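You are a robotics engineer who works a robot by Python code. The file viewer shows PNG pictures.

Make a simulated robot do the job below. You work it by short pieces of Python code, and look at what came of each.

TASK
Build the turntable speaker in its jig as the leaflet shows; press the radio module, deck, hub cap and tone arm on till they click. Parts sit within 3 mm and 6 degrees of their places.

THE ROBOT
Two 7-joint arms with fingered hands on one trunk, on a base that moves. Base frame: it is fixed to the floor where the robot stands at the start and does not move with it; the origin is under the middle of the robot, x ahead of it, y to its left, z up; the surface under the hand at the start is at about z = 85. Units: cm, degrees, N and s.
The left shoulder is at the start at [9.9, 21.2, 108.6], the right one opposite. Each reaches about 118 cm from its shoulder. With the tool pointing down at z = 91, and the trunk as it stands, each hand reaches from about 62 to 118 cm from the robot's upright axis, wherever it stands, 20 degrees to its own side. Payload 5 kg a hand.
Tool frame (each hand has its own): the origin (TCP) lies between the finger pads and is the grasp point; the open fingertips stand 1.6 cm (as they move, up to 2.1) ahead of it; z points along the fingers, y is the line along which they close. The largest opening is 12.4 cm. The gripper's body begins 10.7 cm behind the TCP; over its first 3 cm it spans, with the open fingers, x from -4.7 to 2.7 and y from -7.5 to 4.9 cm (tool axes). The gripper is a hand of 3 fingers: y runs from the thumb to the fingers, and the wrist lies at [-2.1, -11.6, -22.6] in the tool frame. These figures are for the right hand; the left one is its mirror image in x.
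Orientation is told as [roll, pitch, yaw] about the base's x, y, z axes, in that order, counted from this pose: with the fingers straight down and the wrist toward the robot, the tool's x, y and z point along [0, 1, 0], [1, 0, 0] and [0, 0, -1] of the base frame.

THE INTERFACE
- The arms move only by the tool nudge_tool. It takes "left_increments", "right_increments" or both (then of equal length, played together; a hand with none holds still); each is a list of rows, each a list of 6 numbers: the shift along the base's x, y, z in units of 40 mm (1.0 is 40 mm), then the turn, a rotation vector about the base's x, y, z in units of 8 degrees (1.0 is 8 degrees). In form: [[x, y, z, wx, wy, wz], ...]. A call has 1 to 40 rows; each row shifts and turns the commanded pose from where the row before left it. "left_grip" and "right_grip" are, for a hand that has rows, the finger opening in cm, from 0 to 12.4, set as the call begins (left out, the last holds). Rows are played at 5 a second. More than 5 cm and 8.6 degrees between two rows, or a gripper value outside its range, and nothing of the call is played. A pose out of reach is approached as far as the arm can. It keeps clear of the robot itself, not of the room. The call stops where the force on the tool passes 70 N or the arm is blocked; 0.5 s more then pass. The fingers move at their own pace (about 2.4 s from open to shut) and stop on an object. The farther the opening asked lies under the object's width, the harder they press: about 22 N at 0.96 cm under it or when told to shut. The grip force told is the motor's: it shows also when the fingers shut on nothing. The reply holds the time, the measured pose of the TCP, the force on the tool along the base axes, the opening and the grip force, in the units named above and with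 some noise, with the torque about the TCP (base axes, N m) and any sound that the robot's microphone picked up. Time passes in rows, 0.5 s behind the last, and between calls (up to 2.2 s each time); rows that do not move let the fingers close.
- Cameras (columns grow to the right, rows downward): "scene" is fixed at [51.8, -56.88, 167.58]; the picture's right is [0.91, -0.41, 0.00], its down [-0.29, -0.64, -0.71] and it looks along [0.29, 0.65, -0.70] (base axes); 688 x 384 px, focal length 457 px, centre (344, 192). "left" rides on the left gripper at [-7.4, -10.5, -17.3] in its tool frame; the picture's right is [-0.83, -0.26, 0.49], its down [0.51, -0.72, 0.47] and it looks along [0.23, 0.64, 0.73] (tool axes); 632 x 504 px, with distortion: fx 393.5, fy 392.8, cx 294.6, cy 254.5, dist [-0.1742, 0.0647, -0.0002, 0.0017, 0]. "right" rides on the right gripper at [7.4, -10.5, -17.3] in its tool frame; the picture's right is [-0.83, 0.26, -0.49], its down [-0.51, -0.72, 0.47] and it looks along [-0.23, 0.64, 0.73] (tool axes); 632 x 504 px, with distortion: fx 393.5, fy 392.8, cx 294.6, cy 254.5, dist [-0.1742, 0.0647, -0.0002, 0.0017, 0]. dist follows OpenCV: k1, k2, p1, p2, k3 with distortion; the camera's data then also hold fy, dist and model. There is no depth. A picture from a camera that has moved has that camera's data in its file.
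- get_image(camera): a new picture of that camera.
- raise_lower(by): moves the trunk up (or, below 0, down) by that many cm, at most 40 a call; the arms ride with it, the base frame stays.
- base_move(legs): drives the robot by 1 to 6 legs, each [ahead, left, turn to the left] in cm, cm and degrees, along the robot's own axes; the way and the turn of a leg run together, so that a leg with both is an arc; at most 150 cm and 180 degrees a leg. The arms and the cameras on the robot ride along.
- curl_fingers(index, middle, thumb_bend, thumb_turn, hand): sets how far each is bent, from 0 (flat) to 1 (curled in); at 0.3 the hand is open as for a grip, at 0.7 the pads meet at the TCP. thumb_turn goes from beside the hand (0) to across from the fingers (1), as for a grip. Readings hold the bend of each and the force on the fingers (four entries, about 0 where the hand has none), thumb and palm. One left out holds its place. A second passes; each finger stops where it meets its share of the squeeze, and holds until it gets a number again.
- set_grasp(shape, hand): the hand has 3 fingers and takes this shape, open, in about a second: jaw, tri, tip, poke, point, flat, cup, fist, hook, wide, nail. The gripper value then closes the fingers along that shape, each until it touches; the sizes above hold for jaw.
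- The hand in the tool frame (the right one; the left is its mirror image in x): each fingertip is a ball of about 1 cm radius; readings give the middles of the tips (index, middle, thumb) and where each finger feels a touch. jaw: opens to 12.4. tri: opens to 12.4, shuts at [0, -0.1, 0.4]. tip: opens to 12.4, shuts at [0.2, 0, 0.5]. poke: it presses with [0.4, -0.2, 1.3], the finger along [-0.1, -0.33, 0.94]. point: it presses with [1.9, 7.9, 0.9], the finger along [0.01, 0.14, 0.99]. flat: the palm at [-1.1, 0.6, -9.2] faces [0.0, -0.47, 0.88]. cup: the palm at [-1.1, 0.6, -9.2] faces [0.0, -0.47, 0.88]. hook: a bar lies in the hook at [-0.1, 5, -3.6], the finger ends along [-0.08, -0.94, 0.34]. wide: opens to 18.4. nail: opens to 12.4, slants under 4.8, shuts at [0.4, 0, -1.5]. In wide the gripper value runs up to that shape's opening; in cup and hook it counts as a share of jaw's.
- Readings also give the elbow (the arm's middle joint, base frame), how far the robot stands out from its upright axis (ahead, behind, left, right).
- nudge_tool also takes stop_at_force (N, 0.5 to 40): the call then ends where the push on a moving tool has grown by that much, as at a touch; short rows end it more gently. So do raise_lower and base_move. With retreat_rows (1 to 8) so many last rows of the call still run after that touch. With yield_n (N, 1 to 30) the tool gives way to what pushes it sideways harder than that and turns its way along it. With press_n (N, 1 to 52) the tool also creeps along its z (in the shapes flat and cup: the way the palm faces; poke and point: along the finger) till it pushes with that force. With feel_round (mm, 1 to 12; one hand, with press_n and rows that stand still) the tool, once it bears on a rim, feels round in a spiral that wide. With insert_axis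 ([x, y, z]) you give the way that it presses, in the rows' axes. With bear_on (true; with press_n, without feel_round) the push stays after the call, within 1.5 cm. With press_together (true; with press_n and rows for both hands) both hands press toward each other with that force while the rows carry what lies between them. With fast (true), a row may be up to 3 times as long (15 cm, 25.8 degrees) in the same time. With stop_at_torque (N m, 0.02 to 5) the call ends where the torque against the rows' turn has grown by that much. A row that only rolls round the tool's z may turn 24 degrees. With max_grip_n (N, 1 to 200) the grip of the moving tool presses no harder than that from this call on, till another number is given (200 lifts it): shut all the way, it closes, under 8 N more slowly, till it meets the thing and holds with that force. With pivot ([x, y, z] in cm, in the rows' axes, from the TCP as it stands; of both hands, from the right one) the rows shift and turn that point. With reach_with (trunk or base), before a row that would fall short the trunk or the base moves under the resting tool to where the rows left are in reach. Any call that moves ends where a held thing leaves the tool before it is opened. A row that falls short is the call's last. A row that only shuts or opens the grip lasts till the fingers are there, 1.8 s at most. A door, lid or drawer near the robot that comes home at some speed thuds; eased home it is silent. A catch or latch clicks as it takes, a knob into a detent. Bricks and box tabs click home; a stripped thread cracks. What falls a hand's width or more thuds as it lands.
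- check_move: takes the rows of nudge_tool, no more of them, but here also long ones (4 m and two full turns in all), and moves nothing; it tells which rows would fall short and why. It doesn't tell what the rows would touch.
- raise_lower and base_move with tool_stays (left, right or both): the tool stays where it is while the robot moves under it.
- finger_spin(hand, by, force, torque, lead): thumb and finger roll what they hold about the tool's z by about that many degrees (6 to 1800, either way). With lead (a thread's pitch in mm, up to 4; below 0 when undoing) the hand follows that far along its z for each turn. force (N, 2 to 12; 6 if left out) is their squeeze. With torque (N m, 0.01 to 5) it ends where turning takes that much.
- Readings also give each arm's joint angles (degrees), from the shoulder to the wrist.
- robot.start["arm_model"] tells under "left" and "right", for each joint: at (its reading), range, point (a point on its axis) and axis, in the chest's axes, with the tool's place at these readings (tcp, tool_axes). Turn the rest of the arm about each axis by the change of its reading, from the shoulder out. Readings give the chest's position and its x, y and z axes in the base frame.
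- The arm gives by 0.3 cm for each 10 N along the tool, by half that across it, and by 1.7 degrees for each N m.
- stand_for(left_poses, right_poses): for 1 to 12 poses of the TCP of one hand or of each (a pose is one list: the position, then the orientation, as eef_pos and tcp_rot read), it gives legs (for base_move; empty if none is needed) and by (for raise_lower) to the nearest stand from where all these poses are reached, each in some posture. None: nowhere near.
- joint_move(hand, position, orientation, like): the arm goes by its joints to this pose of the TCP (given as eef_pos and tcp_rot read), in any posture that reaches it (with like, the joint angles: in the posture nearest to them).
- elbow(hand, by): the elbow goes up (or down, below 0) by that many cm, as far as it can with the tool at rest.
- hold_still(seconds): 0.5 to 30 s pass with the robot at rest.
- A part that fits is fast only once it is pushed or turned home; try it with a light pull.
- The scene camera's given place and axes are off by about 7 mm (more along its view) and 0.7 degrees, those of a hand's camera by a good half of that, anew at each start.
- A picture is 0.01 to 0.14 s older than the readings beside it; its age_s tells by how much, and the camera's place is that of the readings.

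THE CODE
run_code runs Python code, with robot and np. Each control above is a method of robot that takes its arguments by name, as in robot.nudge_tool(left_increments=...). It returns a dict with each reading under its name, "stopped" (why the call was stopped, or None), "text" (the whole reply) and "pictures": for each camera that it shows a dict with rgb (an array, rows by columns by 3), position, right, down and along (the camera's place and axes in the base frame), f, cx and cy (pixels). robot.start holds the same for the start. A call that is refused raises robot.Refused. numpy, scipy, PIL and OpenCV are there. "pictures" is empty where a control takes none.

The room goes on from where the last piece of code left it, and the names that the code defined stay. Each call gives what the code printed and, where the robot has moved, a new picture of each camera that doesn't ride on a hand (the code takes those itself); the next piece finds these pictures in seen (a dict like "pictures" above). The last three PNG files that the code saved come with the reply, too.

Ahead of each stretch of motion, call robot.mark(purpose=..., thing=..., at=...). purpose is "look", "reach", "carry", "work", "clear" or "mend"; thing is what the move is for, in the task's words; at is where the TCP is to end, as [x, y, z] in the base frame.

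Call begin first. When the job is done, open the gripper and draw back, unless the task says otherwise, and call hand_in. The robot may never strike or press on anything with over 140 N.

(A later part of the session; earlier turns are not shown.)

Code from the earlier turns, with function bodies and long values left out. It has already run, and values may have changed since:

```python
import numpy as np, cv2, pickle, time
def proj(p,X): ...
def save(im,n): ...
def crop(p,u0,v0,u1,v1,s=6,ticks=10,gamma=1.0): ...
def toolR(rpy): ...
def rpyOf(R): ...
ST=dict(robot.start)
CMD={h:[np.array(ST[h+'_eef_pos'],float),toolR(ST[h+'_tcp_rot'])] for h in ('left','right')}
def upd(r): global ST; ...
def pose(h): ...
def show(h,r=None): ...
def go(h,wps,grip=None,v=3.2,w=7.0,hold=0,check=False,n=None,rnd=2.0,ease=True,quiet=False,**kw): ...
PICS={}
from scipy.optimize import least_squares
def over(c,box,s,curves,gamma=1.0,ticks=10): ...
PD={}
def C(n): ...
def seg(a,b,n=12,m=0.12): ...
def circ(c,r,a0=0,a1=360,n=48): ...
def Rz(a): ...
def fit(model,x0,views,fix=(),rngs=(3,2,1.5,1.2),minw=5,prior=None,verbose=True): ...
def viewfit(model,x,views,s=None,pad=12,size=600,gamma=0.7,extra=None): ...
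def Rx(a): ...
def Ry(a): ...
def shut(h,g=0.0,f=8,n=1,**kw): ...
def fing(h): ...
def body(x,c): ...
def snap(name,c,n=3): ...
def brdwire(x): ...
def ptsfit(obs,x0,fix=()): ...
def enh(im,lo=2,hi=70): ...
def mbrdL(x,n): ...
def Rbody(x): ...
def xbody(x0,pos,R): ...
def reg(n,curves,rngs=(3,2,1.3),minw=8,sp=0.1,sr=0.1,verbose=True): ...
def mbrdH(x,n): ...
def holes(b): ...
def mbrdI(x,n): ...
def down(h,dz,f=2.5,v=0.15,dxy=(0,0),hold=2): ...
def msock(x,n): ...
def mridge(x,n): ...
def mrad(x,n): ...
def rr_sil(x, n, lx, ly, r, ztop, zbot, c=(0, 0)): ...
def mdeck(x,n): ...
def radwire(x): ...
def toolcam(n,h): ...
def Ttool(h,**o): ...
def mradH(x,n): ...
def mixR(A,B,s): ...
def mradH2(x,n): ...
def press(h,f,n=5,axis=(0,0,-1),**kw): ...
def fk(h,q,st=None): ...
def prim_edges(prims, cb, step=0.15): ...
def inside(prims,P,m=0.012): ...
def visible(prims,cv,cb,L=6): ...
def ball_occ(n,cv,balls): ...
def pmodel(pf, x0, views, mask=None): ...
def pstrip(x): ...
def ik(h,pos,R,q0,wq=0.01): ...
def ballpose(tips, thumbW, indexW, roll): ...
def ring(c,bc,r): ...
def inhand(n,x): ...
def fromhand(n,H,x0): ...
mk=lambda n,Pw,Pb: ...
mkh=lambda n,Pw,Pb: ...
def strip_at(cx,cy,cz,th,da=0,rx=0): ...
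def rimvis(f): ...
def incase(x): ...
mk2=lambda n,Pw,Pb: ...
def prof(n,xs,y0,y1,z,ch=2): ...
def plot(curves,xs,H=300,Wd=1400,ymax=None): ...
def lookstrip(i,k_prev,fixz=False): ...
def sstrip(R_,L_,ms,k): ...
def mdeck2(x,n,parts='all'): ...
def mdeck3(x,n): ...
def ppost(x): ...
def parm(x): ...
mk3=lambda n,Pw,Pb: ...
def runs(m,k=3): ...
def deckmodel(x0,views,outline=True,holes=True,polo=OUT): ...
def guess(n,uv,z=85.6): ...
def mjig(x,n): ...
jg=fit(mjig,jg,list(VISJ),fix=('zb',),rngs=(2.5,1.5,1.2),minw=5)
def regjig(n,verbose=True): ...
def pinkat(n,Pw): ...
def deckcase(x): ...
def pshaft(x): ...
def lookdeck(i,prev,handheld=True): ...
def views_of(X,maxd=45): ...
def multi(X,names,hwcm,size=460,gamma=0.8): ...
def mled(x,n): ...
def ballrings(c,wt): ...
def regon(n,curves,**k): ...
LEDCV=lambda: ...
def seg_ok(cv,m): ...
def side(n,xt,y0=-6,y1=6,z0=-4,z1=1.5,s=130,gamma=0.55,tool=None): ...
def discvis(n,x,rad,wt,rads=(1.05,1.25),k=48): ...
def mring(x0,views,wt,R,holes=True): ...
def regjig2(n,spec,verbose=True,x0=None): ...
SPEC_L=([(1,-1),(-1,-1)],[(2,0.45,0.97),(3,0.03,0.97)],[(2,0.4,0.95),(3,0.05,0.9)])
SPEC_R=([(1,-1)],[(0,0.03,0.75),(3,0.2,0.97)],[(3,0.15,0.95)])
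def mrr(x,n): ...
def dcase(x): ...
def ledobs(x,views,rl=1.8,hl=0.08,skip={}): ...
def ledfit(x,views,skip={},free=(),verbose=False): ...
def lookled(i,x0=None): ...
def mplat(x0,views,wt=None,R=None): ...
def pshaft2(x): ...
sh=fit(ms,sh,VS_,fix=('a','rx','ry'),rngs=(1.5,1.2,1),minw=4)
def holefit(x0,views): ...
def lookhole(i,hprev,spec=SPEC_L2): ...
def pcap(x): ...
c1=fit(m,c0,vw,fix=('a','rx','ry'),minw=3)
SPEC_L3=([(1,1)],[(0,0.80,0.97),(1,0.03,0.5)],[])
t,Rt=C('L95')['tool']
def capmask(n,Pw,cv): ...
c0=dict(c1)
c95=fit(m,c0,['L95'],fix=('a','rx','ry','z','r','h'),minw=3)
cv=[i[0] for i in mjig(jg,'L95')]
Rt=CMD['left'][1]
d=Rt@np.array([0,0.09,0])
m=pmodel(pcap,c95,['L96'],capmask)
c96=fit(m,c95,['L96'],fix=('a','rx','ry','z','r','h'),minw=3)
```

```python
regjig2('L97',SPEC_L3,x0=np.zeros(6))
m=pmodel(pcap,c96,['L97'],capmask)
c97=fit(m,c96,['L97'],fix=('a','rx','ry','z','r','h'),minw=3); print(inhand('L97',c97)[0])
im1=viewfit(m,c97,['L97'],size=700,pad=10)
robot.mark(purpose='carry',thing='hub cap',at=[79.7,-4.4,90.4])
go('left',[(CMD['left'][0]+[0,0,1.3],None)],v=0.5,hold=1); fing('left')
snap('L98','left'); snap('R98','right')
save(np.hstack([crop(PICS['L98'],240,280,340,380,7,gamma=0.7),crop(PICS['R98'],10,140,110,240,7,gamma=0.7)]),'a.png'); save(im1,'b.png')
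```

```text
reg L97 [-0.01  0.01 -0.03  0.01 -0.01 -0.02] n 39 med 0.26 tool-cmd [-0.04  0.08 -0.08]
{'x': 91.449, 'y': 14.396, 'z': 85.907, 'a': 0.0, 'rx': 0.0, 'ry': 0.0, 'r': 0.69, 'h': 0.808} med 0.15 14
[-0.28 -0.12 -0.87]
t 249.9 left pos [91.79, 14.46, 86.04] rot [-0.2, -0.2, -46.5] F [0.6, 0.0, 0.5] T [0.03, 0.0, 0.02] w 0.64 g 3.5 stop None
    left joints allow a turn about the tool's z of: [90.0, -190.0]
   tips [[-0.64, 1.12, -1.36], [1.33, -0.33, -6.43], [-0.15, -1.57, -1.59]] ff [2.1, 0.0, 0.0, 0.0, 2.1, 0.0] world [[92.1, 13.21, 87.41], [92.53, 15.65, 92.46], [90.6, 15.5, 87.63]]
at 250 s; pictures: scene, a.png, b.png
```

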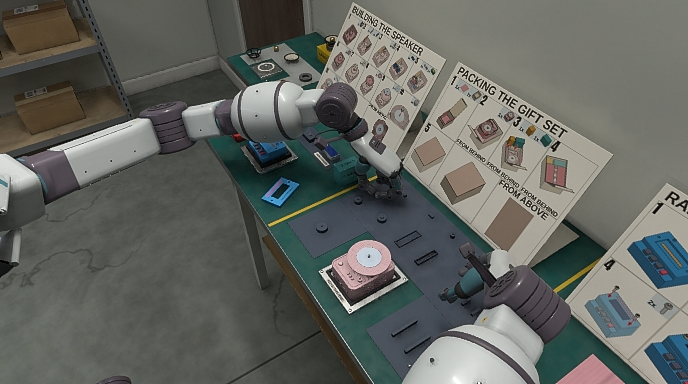

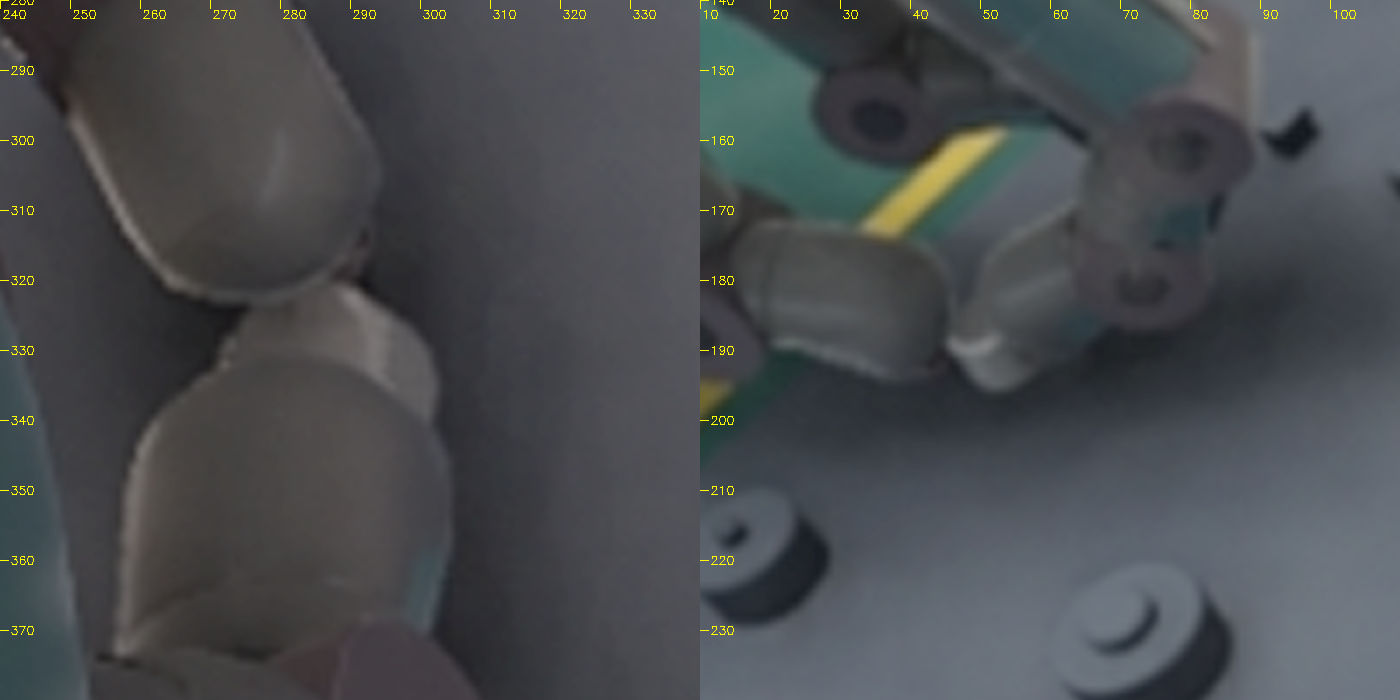

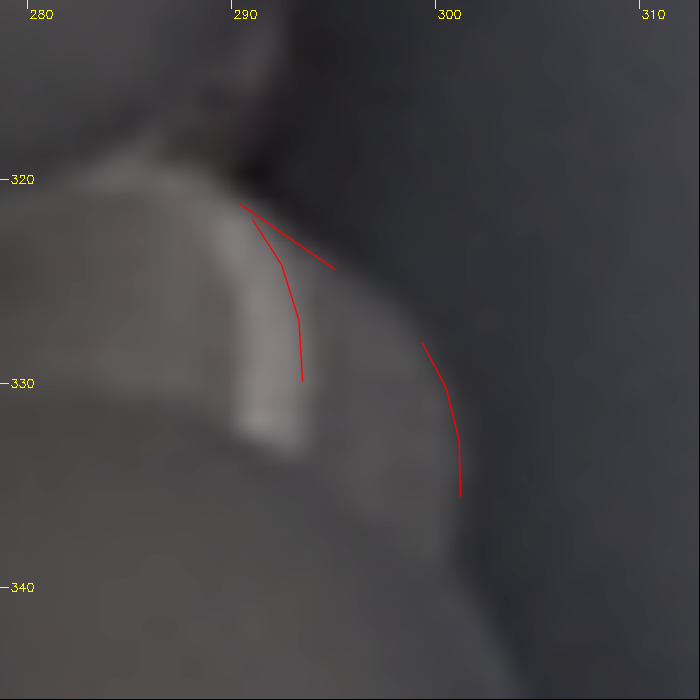

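```python
upd(robot.hold_still(seconds=1.0)); show('left'); fing('left')
snap('L99','left',4); snap('R99','right',4)
save(np.hstack([crop(PICS[n],260,305,315,360,12,gamma=0.6) for n in ('L98','L99')]),'a.png')
save(np.hstack([crop(PICS[n],30,170,70,210,16,gamma=0.6) for n in ('R98','R99')]),'b.png')
```

```text
t 250.9 left pos [91.77, 14.46, 86.05] rot [-0.2, -0.2, -46.5] F [0.4, -0.5, -0.8] T [0.01, -0.01, 0.01] w 0.64 g 3.0 stop None
   tips [[-0.64, 1.12, -1.36], [1.33, -0.33, -6.43], [-0.29, -1.66, -1.64]] ff [2.8, 0.0, 0.1, 0.1, 2.9, 0.1] world [[92.08, 13.21, 87.42], [92.51, 15.65, 92.47], [90.42, 15.47, 87.69]]
at 251 s; pictures: scene, a.png, b.png
```

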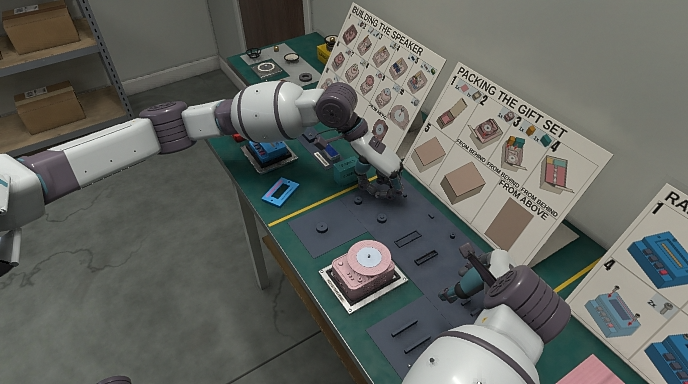

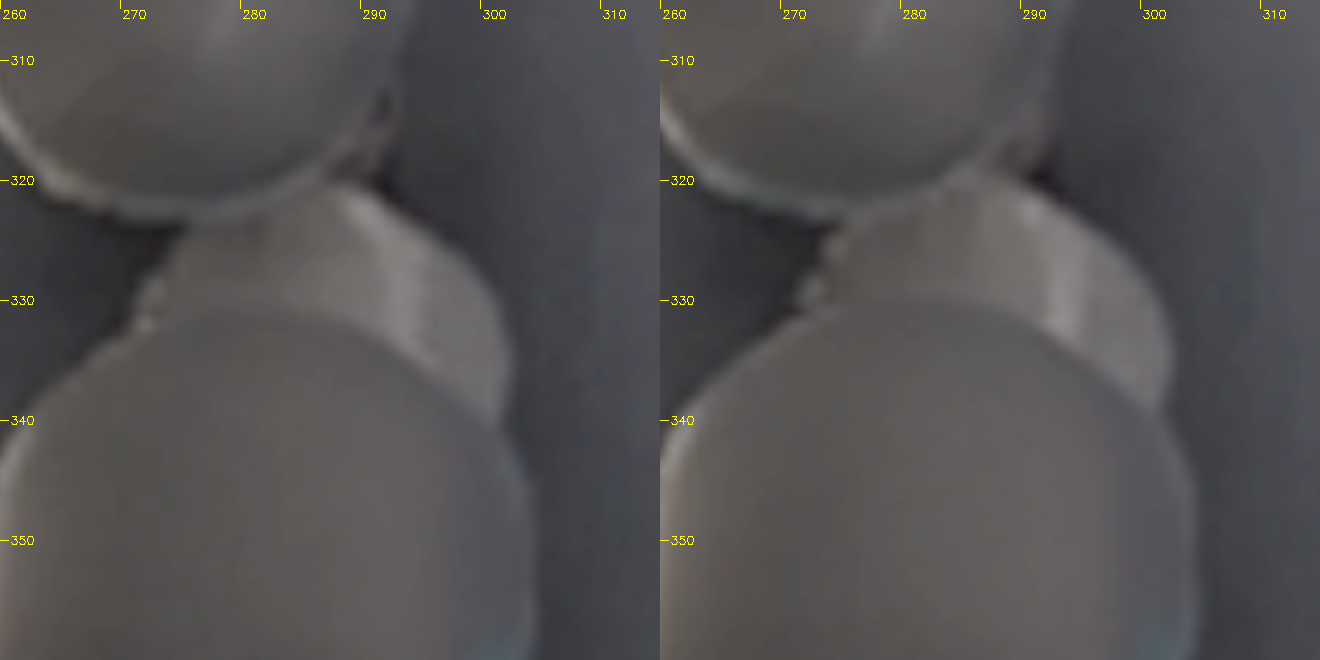

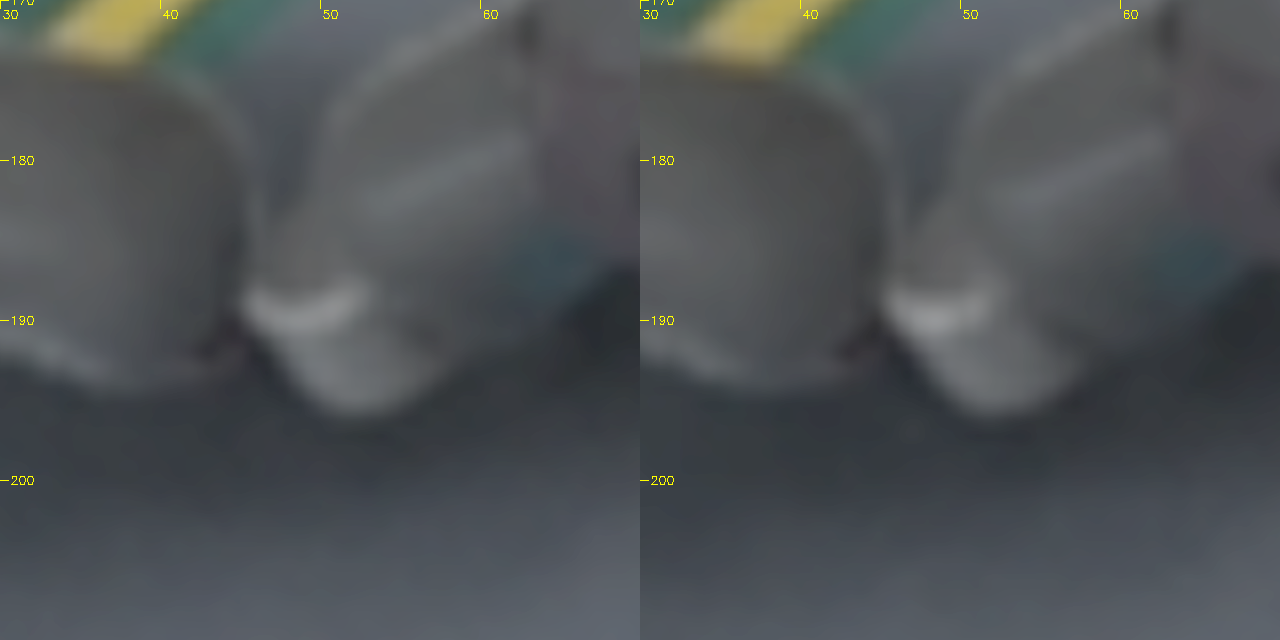

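```python
Hc=np.array([-0.3,-0.1,-0.75])
RC_=toolR((-0.2,-0.3,-14))@np.eye(3)
R_old=CMD['left'][1]; print(rpyOf(R_old))
RC_=Rz(32.5)@R_old; print(rpyOf(RC_))
tgt=np.array([sh['x'],sh['y'],92.55])-RC_@Hc-np.array([0.0,0.04,-0.08]); print(tgt)
p0=CMD['left'][0]
go('left',[(p0+[-0.6,-1.0,3.5],Rz(5)@R_old),((87.5,8.0,93.2),Rz(14)@R_old),(tgt+[0.5,0.9,1.6],RC_),(tgt,None)],v=2.2,rnd=1.2,hold=1); fing('left')
snap('L100','left',4); snap('R100','right',4)
save(PICS['L100']['rgb'],'a.png'); save(PICS['R100']['rgb'],'b.png')
save(np.hstack([crop(PICS['L100'],250,295,330,375,9,gamma=0.7),crop(PICS['R100'],-10,305,70,385,9,gamma=0.7)]),'c.png')
```

```text
[  0.     0.   -46.44]
[  0.     0.   -13.94]
[79.78 -4.5  91.88]
t 254.4 left pos [79.67, -4.45, 91.64] rot [-0.2, -0.2, -13.7] F [0.2, -0.8, -0.2] T [-0.01, -0.02, -0.01] w 0.42 g 3.0 stop None
    left joints allow a turn about the tool's z of: [200.0, -130.0]
   tips [[-0.63, 1.2, -1.33], [1.33, -0.33, -6.43], [-0.28, -1.48, -1.59]] ff [3.1, 0.0, 0.0, 0.1, 3.1, 0.0] world [[80.68, -5.34, 92.98], [79.65, -3.05, 98.06], [78.16, -4.36, 93.23]]
at 254 s; pictures: scene, a.png, b.png, c.png
```

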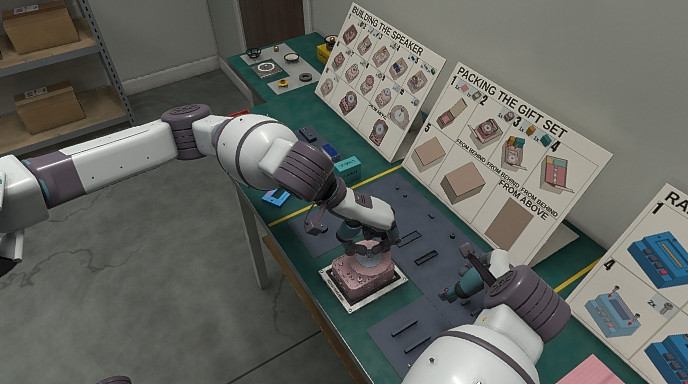

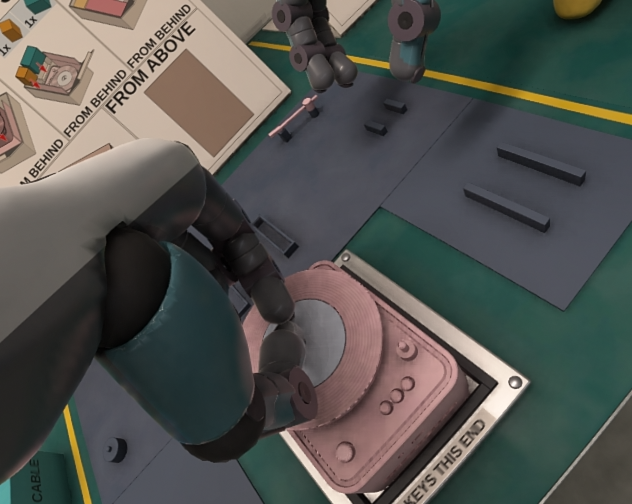

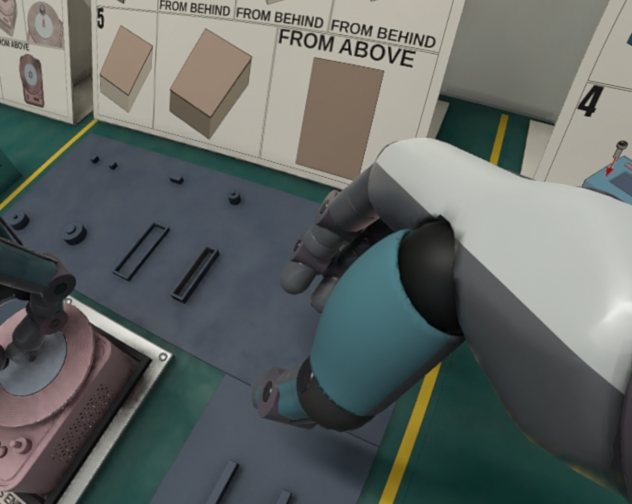

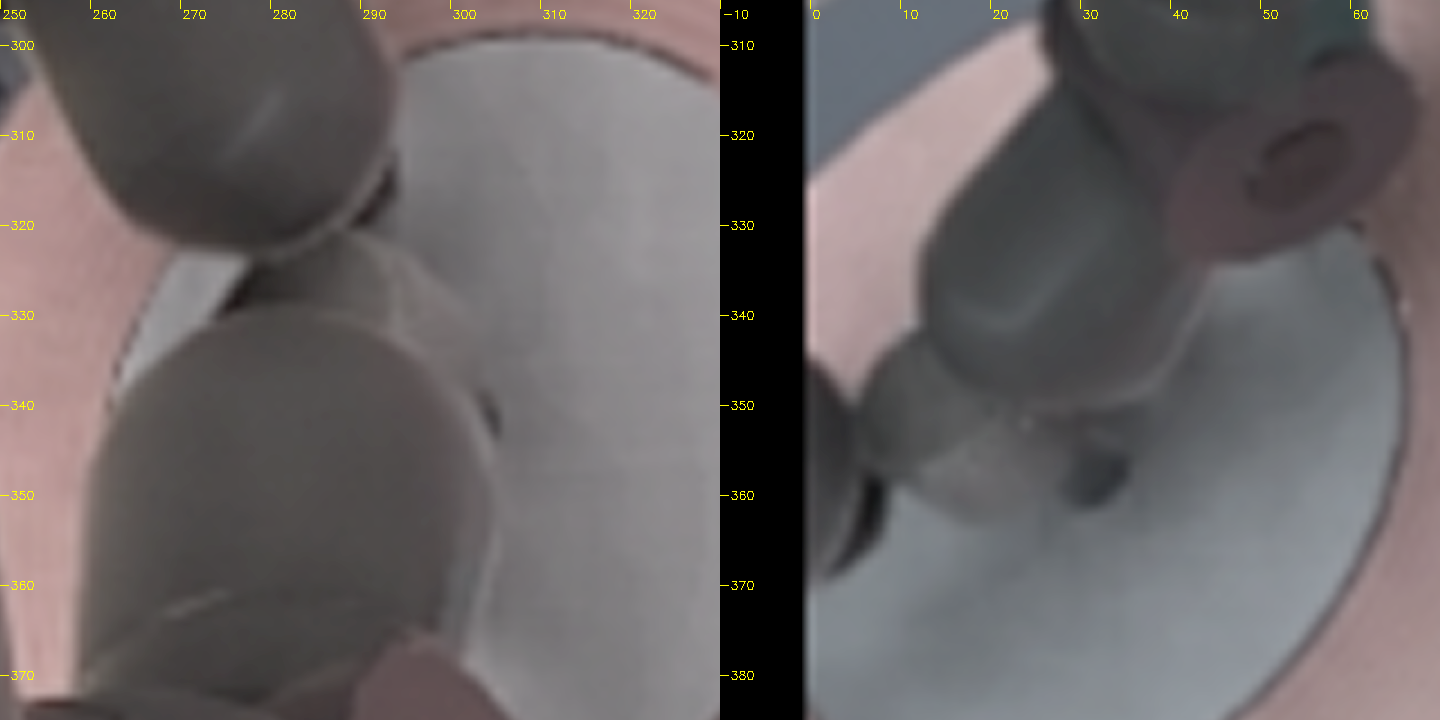

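```python
snap('L101','left',10); snap('R101','right',10)
regjig2('L101',SPEC_L,x0=np.zeros(6)); regjig2('R101',SPEC_R,x0=PD['R76'])
def enh(n,box,s,lo=None,hi=None,curves=(),ticks=5):
    p=PICS[n]; im=p['rgbf']; u0,v0,u1,v1=box
    cc,rr=np.meshgrid(np.arange(int((u1-u0)*s)),np.arange(int((v1-v0)*s)))
    out=cv2.remap(im.astype(np.float32),(u0+cc/s).astype(np.float32),(v0+rr/s).astype(np.float32),cv2.INTER_CUBIC)
    sub=im[max(int(v0),0):int(v1),max(int(u0),0):int(u1)]
    lo=np.percentile(sub,2) if lo is None else lo; hi=np.percentile(sub,93) if hi is None else hi
    out=(np.clip((out-lo)/(hi-lo),0,1)*255).astype(np.uint8).copy()
    for u in range(int(np.ceil(u0/ticks)*ticks),int(u1),ticks):
        c=int((u-u0)*s); cv2.line(out,(c,0),(c,8),(255,255,0),1); cv2.putText(out,str(u),(c+2,18),0,0.4,(255,255,0),1)
    for v in range(int(np.ceil(v0/ticks)*ticks),int(v1),ticks):
        r=int((v-v0)*s); cv2.line(out,(0,r),(8,r),(255,255,0),1); cv2.putText(out,str(v),(10,r+4),0,0.4,(255,255,0),1)
    for cv,col in curves:
        cv=np.array(cv,float); uv=((proj(C(n),cv) if cv.shape[-1]==3 else cv)-np.array(box[:2]))*s
        if len(uv)==1: cv2.drawMarker(out,tuple(np.round(uv[0]).astype(int).tolist()),col,cv2.MARKER_CROSS,10)
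        else: cv2.polylines(out,[np.round(uv*16).astype(np.int32)],False,col,1,cv2.LINE_AA,4)
    return out
bL=(268,312,312,356); bR=(0,330,44,374)
save(np.hstack([enh('L101',bL,16),enh('R101',bR,16)]),'a.png')
print(ST['t'])
```

```text
reg L101 [-0.02 -0.01 -0.09  0.    0.05  0.  ] n 90 med 0.44 tool-cmd [-0.05  0.01 -0.2 ]
reg R101 [ 0.04 -0.05 -0.03 -0.01 -0.02  0.04] n 63 med 0.12 tool-cmd [ 0.01 -0.07 -0.01]
254.4
at 254 s; pictures: a.png
```

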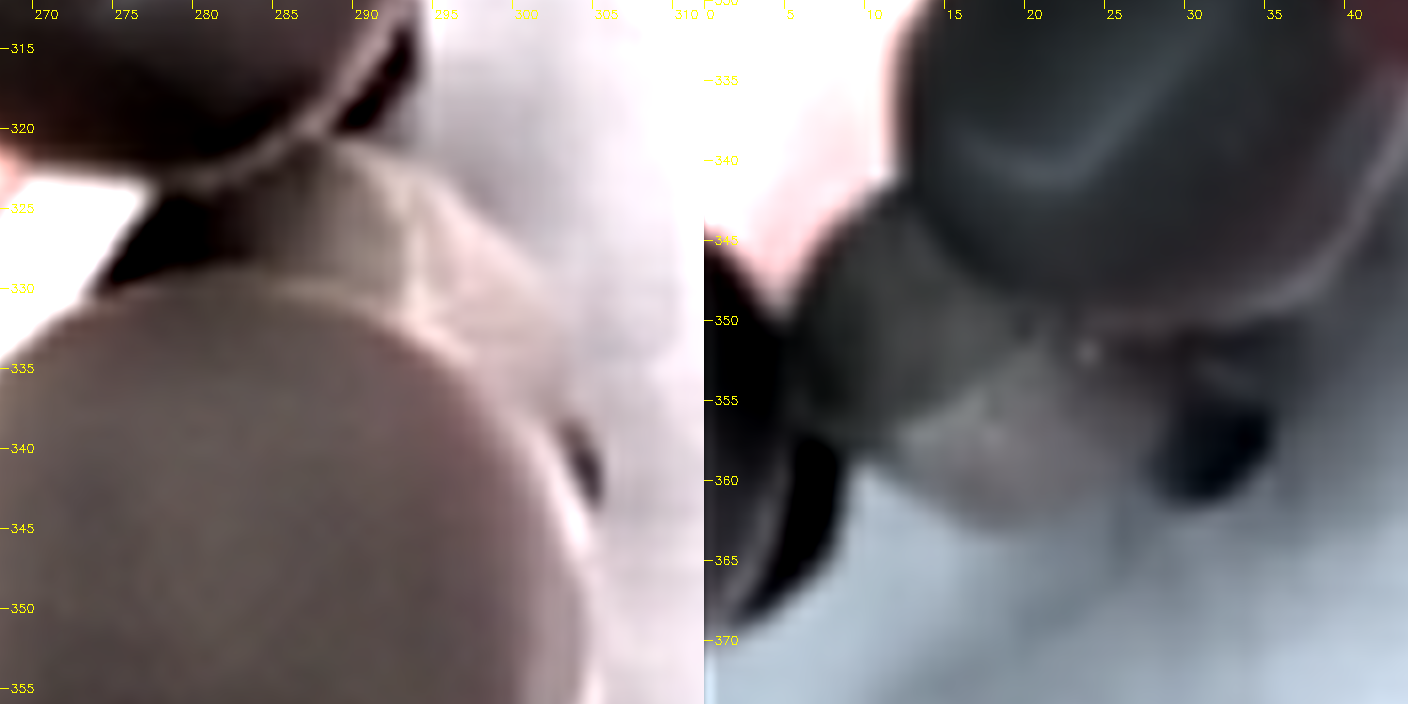

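```python
def capcurves(x,n):
    cb=Rbody(x).T@(C(n)['position']-[x['x'],x['y'],x['z']]); a=np.degrees(np.arctan2(cb[1],cb[0])); r=x['r']; ch=0.07
    o={}
    o['far']=circ((0,0,0),r-0.01,a+90,a+270,60); o['near']=circ((0,0,0),r,a-90,a+90,60); o['bot']=circ((0,0,-x['h']),r,a-90,a+90,60)
    for k,s in (('s1',-90),('s2',90)):
        q=r*np.array([np.cos(np.radians(a+s)),np.sin(np.radians(a+s))]); o[k]=seg((*q,0.1),(*q,-x['h']-0.1),30,0)
    return {k:body(x,v) for k,v in o.items()}
def pdist(P,uv):
    a=uv[:-1]; b=uv[1:]; d=b-a; t=np.clip(np.sum((P-a)*d,1)/np.sum(d*d,1),0,1); q=a+d*t[:,None]; i=np.argmin(np.linalg.norm(P-q,axis=1)); dd=d[i]/np.linalg.norm(d[i])
    return np.sign(dd[0]*(P-q[i])[1]-dd[1]*(P-q[i])[0])*np.linalg.norm(P-q[i])
def manfit(cf,x0,obs,keys,prior=None):
    def res(v):
        x=dict(x0); x.update(zip(keys,v)); r=[]
        for n,ob in obs.items():
            cv={k:proj(C(n),c) for k,c in cf(x,n).items()}
            for k,ps in ob.items():
                for P in ps:
                    P=np.array(P,float); ds=[pdist(P,cv[j]) for j in k.split('|')]; r.append(min(ds,key=abs))
        return np.r_[r,[(x[k]-x0[k])/(prior or {}).get(k,30)*0.3 for k in keys]]
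    r=least_squares(res,[x0[k] for k in keys],loss='soft_l1',f_scale=0.4,diff_step=None,x_scale=1.0); x=dict(x0); x.update(zip(keys,r.x))
    sd=np.sqrt(np.diag(np.linalg.pinv(r.jac.T@r.jac)))*0.35
    print({k:(round(float(x[k]),3),round(float(s),3)) for k,s in zip(keys,sd)},'res',r.fun.round(1)); return x
obs={'L101':{'far':[(277.5,323.7),(275.5,326.5),(273.7,329.7)],'near':[(292.3,323),(294.3,326),(294.8,330)],'s1|s2':[(291,321),(295,323),(299,326.5)],'bot':[(301.5,329.5),(303.3,333),(303.5,337)]},
     'R101':{'far':[(11.5,341.6),(8.3,344.3),(6,348),(5.2,351)],'near':[(9,358.2),(12.5,357.4),(16,355.4),(19.5,352.8)],'s1|s2':[(10.5,359.2),(14,361.6)],'bot':[(18.5,363.3),(22,362.5),(25,360.3)]}}
x0=dict(c97); x0.update(x=sh['x'],y=sh['y'],z=92.35)
c101=manfit(capcurves,x0,obs,['x','y','z','rx','ry'])
def capview(x,L_,R_,bL=bL,bR=bR):
    shc=[circ((sh['x'],sh['y'],sh['z']),0.275),circ((sh['x'],sh['y'],90.55),0.29),circ((sh['x'],sh['y'],90.55),2.62,n=80)]
    return np.hstack([enh(n,b,16,curves=[(c,(255,0,0)) for c in capcurves(x,n).values()]+[(c,(0,200,255)) for c in shc]) for n,b in ((L_,bL),(R_,bR))])
save(capview(c101,'L101','R101'),'a.png')
print('bottom centre',body(c101,np.array([[0,0,-0.81]])),'inhand',inhand('L101',c101))
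```

```text
{'x': (79.572, 0.016), 'y': (-4.738, 0.012), 'z': (92.35, 0.016), 'rx': (-4.313, 1.037), 'ry': (1.473, 1.645)} res [ 0.2  0.   0.2 -0.3  0.1  0.  -0.2 -0.4  0.7 -0.8 -0.1  0.2 -0.2  0.  -0.1 -0.2  0.3 -0.1 -0.4 -0.1 -0.1  0.1  0.4  0.4 -0.  -0.  -0.   0.  -0.
  0. ]
bottom centre [[79.55 -4.8  91.54]] inhand (array([-0.28, -0.09, -0.67]), array([[ 0.23,  0.97,  0.08],
       [ 0.97, -0.24,  0.01],
       [ 0.03,  0.07, -1.  ]]))
at 254 s; pictures: a.png
```

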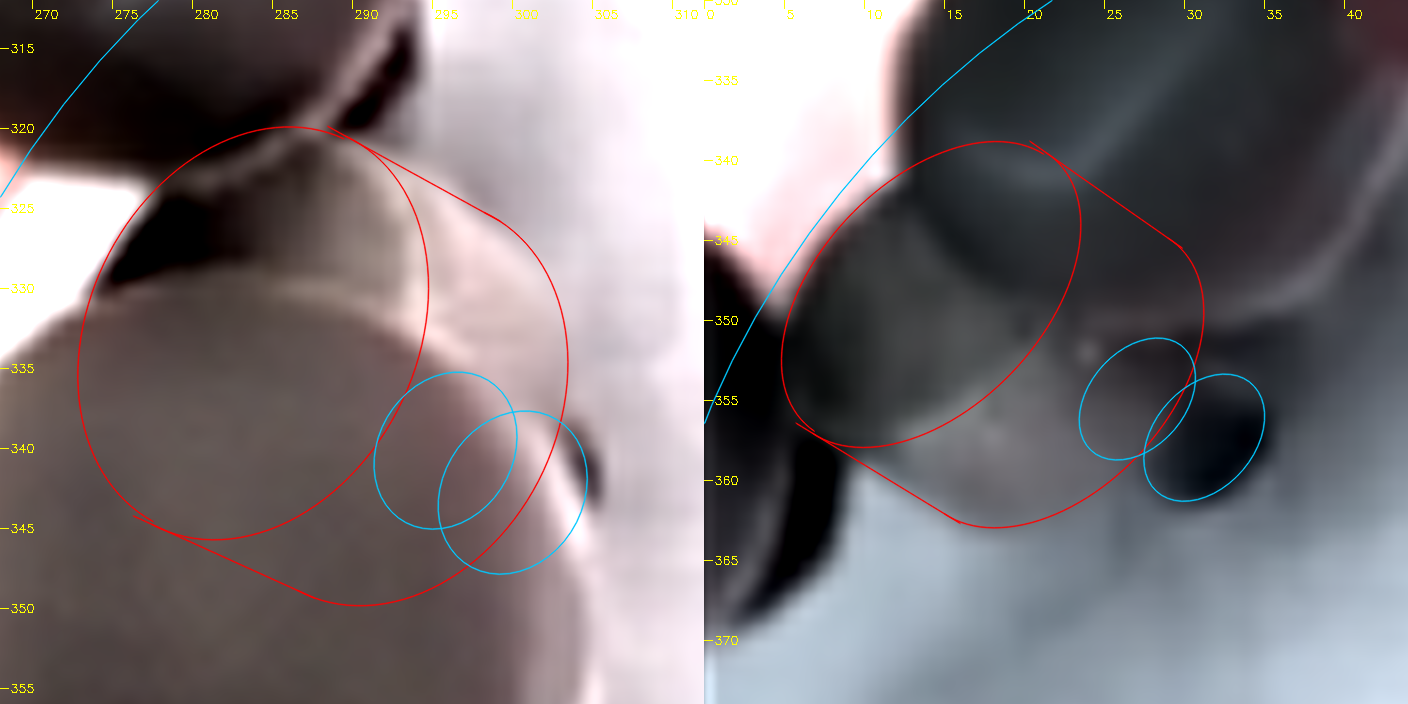

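```python
t,Rt=C('L101')['tool']; bc=body(c101,np.array([[0,0,-0.81]]))[0]
dR=Rx(3.3)@Ry(-0.8)
newb=np.array([sh['x'],sh['y'],91.2])
newt=newb+dR@(t-bc); d=newt-t; print(d)
go('left',[(CMD['left'][0]+d,dR@CMD['left'][1])],n=4,hold=1); fing('left')
snap('L102','left',10); snap('R102','right',10)
regjig2('L102',SPEC_L,x0=np.zeros(6)); regjig2('R102',SPEC_R,x0=PD['R76'])
H101=inhand('L101',c101); x0=fromhand('L102',H101,c101); print({k:round(float(v),3) for k,v in x0.items()})
save(capview(x0,'L102','R102'),'a.png'); save(np.hstack([enh('L102',bL,16),enh('R102',bR,16)]),'b.png')
```

```text
[ 0.06  0.06 -0.32]
t 255.4 left pos [79.77, -4.39, 91.47] rot [3.3, -0.3, -13.7] F [-0.3, 0.5, 0.6] T [0.0, 0.03, -0.03] w 0.42 g 3.6 stop None
    left joints allow a turn about the tool's z of: [210.0, -130.0]
   tips [[-0.63, 1.2, -1.33], [1.33, -0.33, -6.43], [-0.28, -1.48, -1.59]] ff [3.1, 0.0, 0.0, 0.1, 3.1, 0.1] world [[80.76, -5.36, 92.77], [79.64, -3.37, 97.96], [78.24, -4.4, 93.03]]
reg L102 [-0.01  0.02 -0.1   0.    0.04  0.01] n 86 med 0.44 tool-cmd [-0.03  0.04 -0.15]
reg R102 [ 0.03 -0.05 -0.03 -0.01 -0.02  0.03] n 64 med 0.12 tool-cmd [-0.   -0.07 -0.01]
{'x': 79.641, 'y': -4.684, 'z': 92.061, 'a': -0.019, 'rx': -0.935, 'ry': 0.54, 'r': 0.69, 'h': 0.808}
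at 255 s; pictures: scene, a.png, b.png
```

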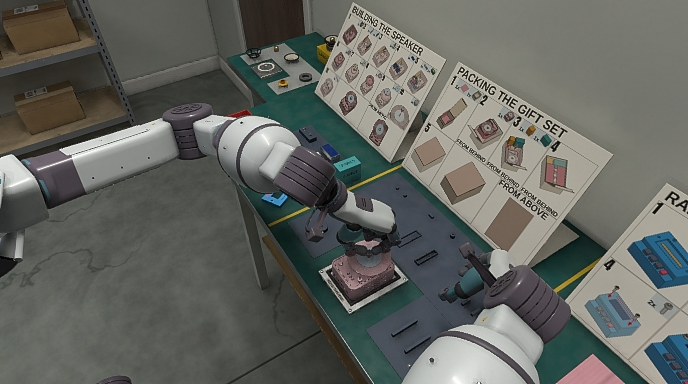

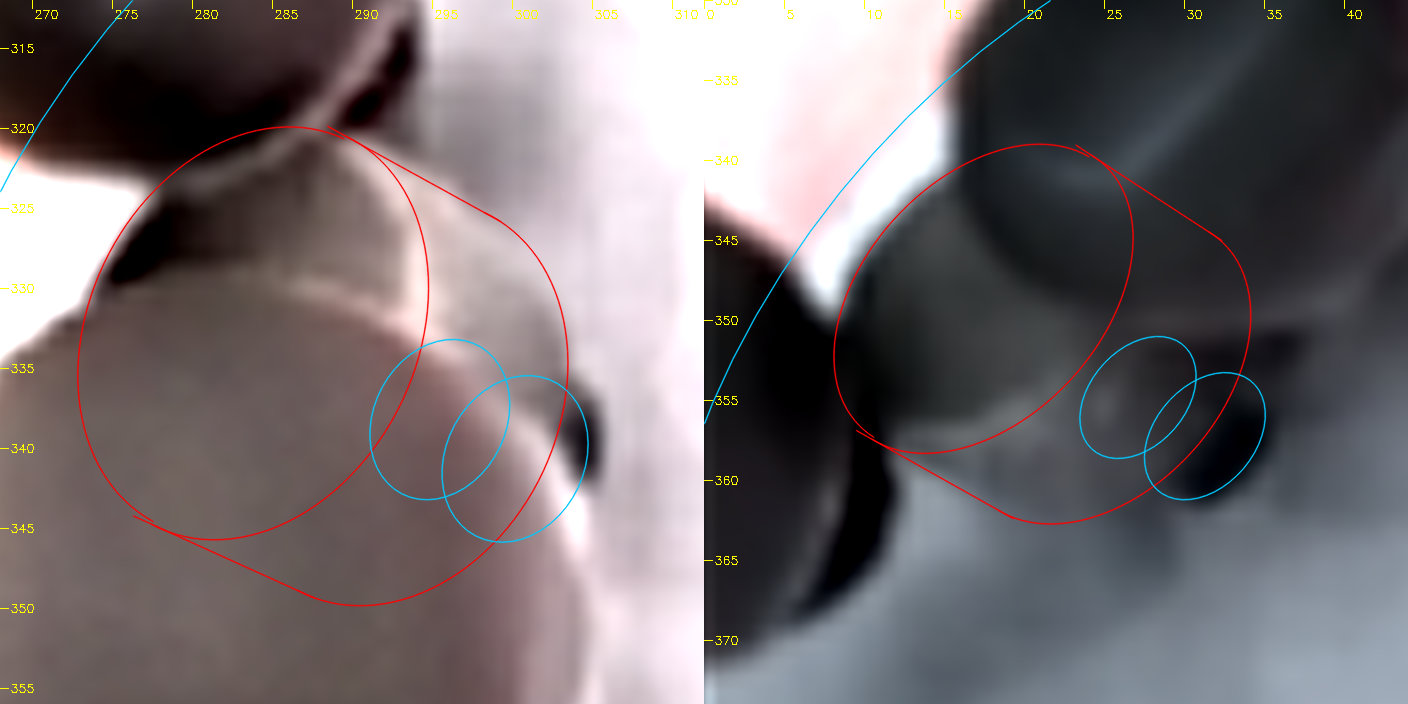

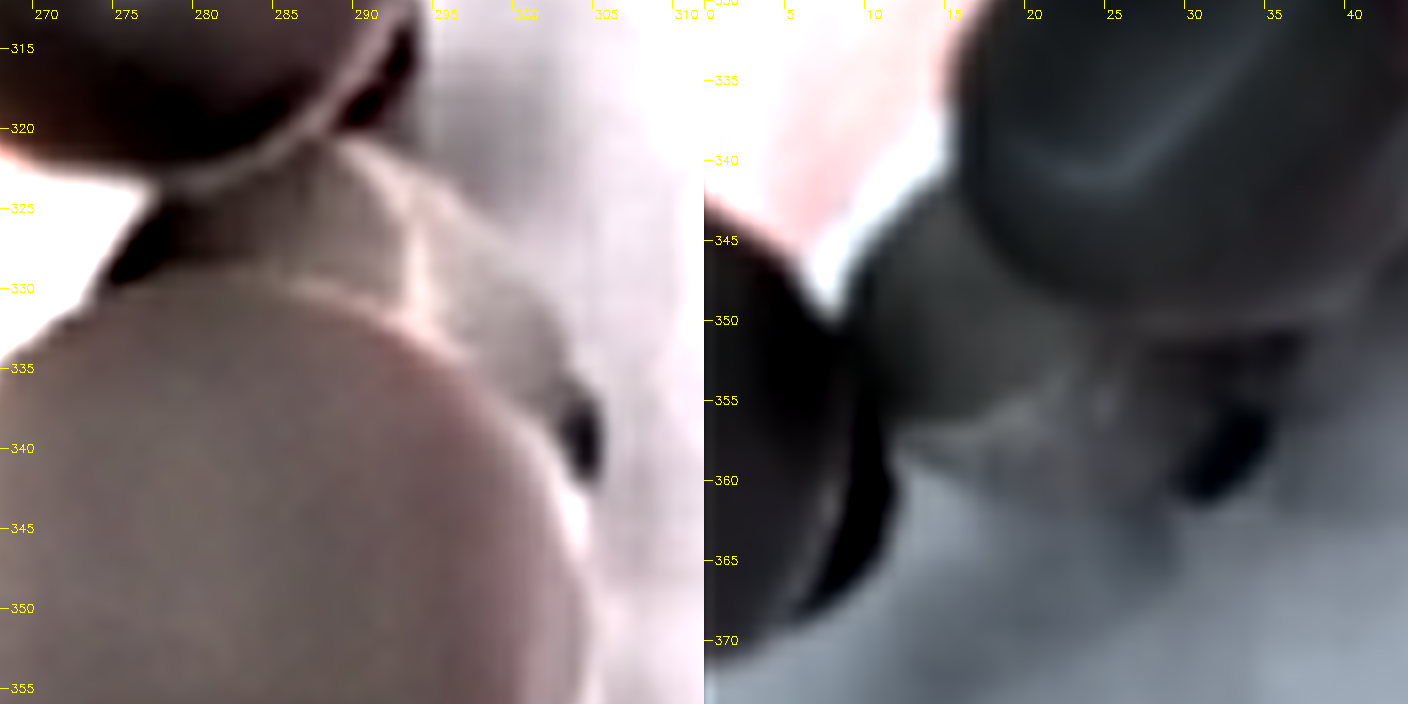

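```python
p0=CMD['left'][0].copy()
r=go('left',[(p0+[-0.02,-0.03,-0.1],None),(p0+[-0.02,-0.03,-0.72],None)],v=0.1,rnd=0.01,stop_at_force=2.5,hold=2,ease=False); fing('left')
print(r['text'])
snap('L103','left',10); snap('R103','right',10)
regjig2('L103',SPEC_L,x0=np.zeros(6)); regjig2('R103',SPEC_R,x0=PD['R76'])
x0=fromhand('L103',H101,c101); print({k:round(float(v),3) for k,v in x0.items()})
save(capview(x0,'L103','R103'),'a.png'); save(np.hstack([enh('L103',bL,16),enh('R103',bR,16)]),'b.png')
```

```text
t 257.8 left pos [79.72, -4.38, 90.92] rot [3.3, -0.3, -13.7] F [0.8, 0.5, 1.5] T [-0.03, 0.0, -0.01] w 0.46 g 3.0 stop stopped in row 9 (left hand): the force on the tool changed by as much as was asked; the commanded pose now lies on the row's line, as far along as the tool got
    left joints allow a turn about the tool's z of: [210.0, -130.0] | stopped in row 9 (left hand): the force on the tool changed by as much as was asked; the commanded pose now lies on the row's line, as far along as the tool got
   tips [[-0.63, 1.2, -1.33], [1.33, -0.33, -6.43], [-0.28, -1.48, -1.59]] ff [3.4, 0.1, 0.0, 0.0, 3.1, 0.0] world [[80.71, -5.35, 92.22], [79.59, -3.36, 97.41], [78.19, -4.39, 92.48]]
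t: 257.8
left_eef_pos: [79.72, -4.38, 90.92]
left_tcp_rot: [3.3, -0.3, -13.7]
left_wrist_force: [0.8, 0.5, 1.5]
left_ft_torque: [-0.03, 0.0, -0.01]
left_width: 0.46
left_grasp_force: 3.0
left_shape: nail
left_bend: [0.74, 0.97, 0.5, 1.0]
left_finger forces: [3.4, 0.1, 0.0, 0.0, 3.1, 0.0]
left_fingertips: [[-0.63, 1.2, -1.33], [1.33, -0.33, -6.43], [-0.28, -1.48, -1.59]]
left_touch: [[-0.44, 0.51, -0.58], -, [-0.21, -0.76, -0.6]]
left_joint angles: [114.6, 26.0, -69.8, 103.2, 49.6, -89.1, 54.7]
left_elbow: [53.58, 39.11, 101.27]
right_eef_pos: [90.58, -19.53, 93.88]
right_tcp_rot: [33.1, 8.1, 20.0]
right_wrist_force: [0.6, -0.3, -0.6]
right_ft_torque: [0.02, 0.01, 0.02]
right_width: 4.86
right_grasp_force: 0.1
right_shape: jaw
right_bend: [0.54, 0.54, 0.55, 1.0]
right_finger forces: [0.0, 0.0, 0.0, 0.0, 0.0, 0.0]
right_fingertips: [[0.84, 3.5, 0.47], [-1.65, 3.45, 0.42], [0.01, -3.56, 0.44]]
right_joint angles: [131.2, 45.3, -93.1, 72.2, -60.8, 58.0, -167.0]
right_elbow: [46.01, -52.54, 111.62]
left joints allow a turn about the tool's z of: [210.0, -130.0]
trunk travel left (down, up): [-27.5, 28.8]
robot x, y, heading: [-0.05, 0.12, 0.2]
stands out: [99.8, 29.7, 47.4, 60.5]
chest position: [8.28, 0.01, 109.81]
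chest axes: [[0.8075, 0.0, -0.5898], [0.0, 1.0, 0.0], [0.5898, 0.0, 0.8075]]
stopped in row 9 (left hand): the force on the tool changed by as much as was asked; the commanded pose now lies on the row's line, as far along as the tool got
reg L103 [ 0.04 -0.06 -0.07 -0.01  0.04  0.03] n 86 med 0.43 tool-cmd [ 0.07 -0.05 -0.08]
reg R103 [ 0.03 -0.07 -0.04 -0.02 -0.02  0.03] n 64 med 0.15 tool-cmd [ 0.   -0.09 -0.03]
{'x': 79.625, 'y': -4.714, 'z': 91.486, 'a': -0.002, 'rx': -0.945, 'ry': 0.538, 'r': 0.69, 'h': 0.808}
at 258 s; pictures: scene, a.png, b.png
```

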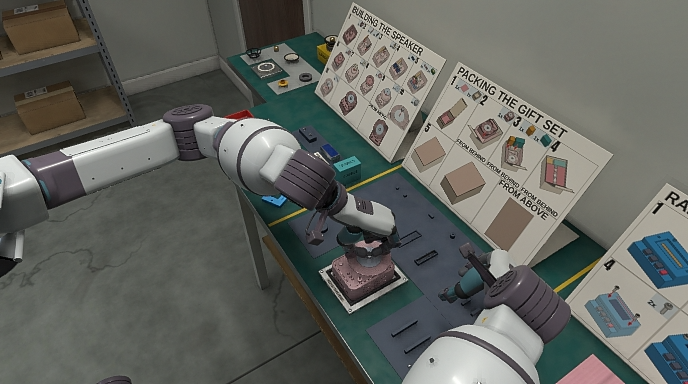

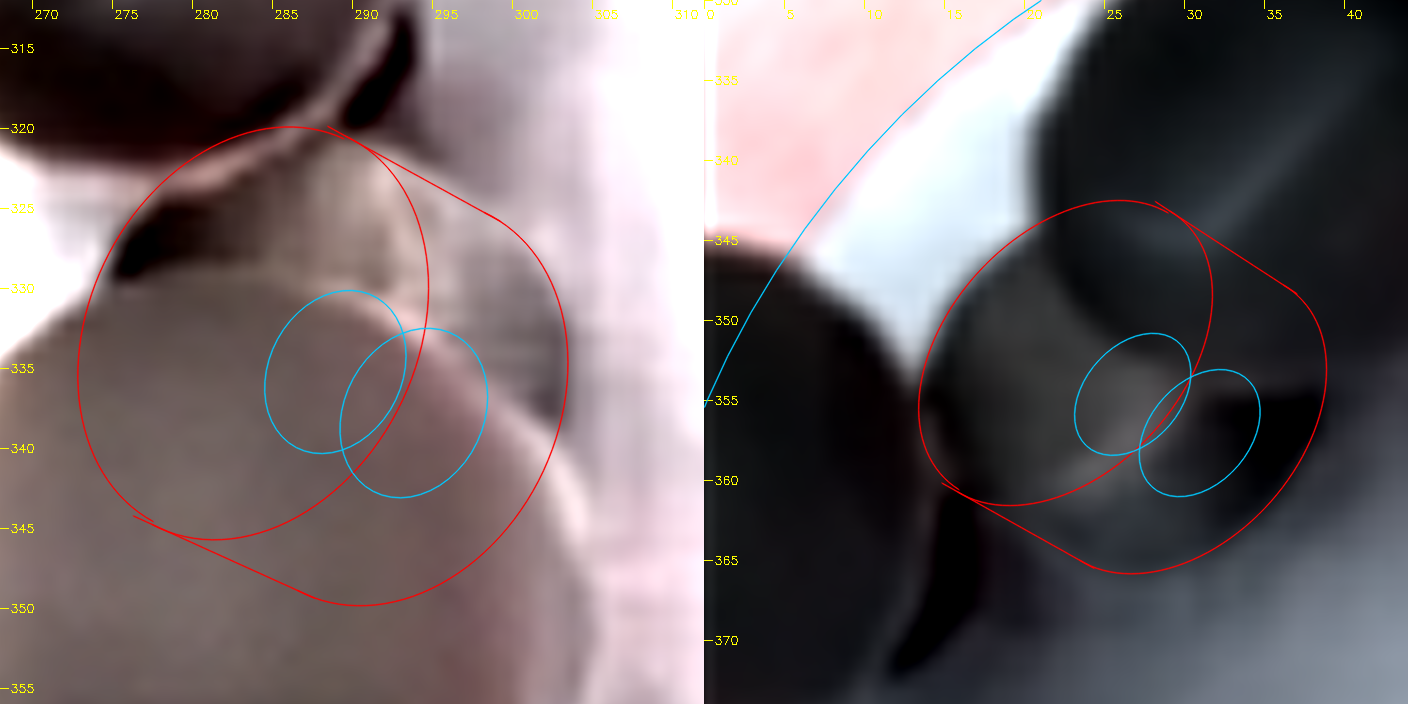

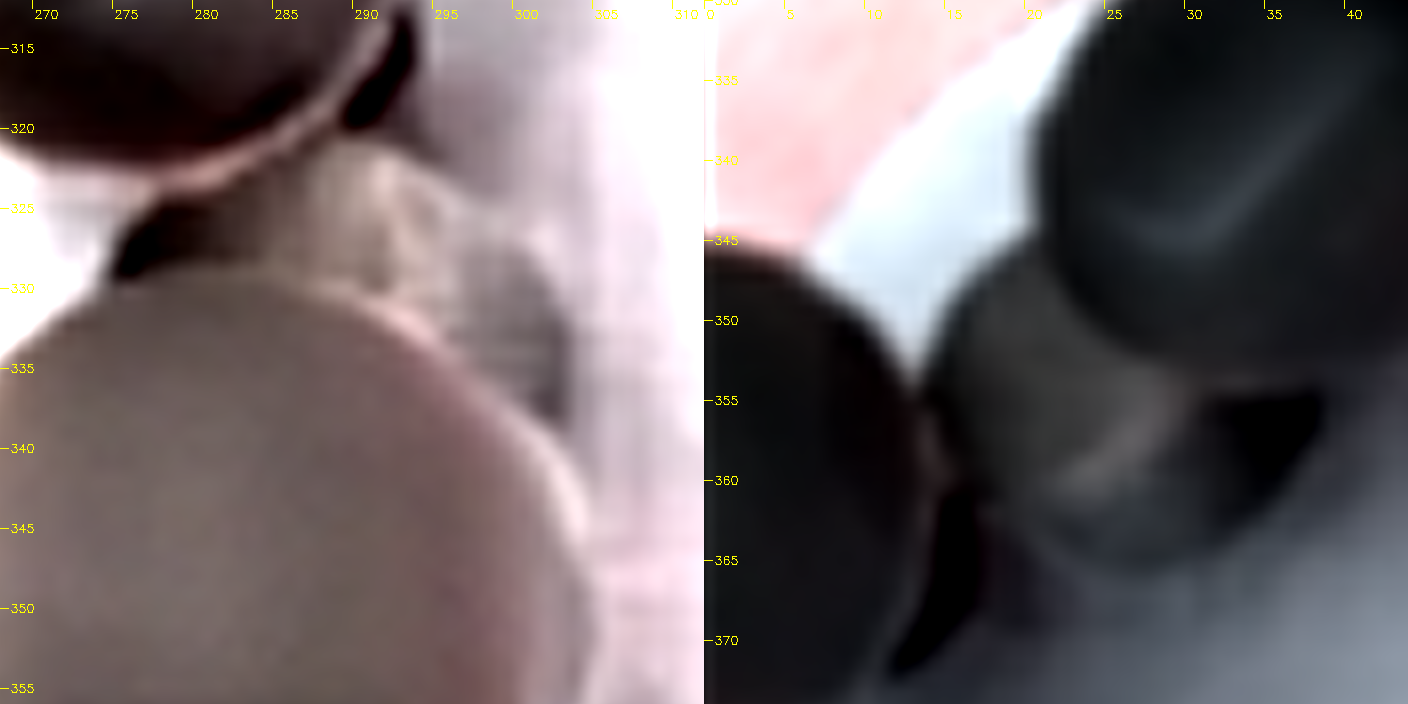

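```python
robot.mark(purpose='work',thing='hub cap',at=[79.75,-4.42,90.6])
Cpre=[CMD['left'][0].copy(),CMD['left'][1].copy()]
r=press('left',11,n=6,max_grip_n=14)
print([l for l in r['text'].split('\n') if 'heard' in l or 'touch' in l or 'press' in l])
snap('L104','left',6); snap('R104','right',6)
regjig2('L104',SPEC_L,x0=np.zeros(6)); regjig2('R104',SPEC_R,x0=PD['R76'])
x0=dict(c101); x0.update(x=sh['x'],y=sh['y'],z=91.34,rx=0,ry=0)
save(capview(x0,'L104','R104'),'a.png'); save(np.hstack([enh('L104',bL,16),enh('R104',bR,16)]),'b.png')
```

```text
t 259.1 left pos [79.78, -4.31, 90.71] rot [3.3, -0.5, -13.7] F [1.1, 1.1, 11.0] T [-0.05, 0.05, 0.0] w 0.52 g 13.9 stop None
    left joints allow a turn about the tool's z of: [210.0, -130.0] | heard: snap
   tips [[-0.63, 1.21, -1.46], [1.31, -0.28, -7.11], [-0.3, -1.61, -1.62]] ff [16.3, 0.0, 0.1, 0.0, 15.5, 0.0] world [[80.77, -5.29, 92.14], [79.66, -3.36, 97.88], [78.11, -4.31, 92.3]]
   moved [ 0.06  0.07 -0.21]
['left_touch: [[-0.3, 0.49, -0.77], -, [-0.21, -0.77, -0.74]]', 'heard: snap']
reg L104 [ 0.01 -0.12 -0.07 -0.02  0.03  0.04] n 84 med 0.41 tool-cmd [ 0.01 -0.13 -0.08]
reg R104 [ 0.04 -0.02 -0.01 -0.   -0.02  0.03] n 64 med 0.15 tool-cmd [-0.05 -0.06 -0.01]
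at 259 s; pictures: scene, a.png, b.png
```

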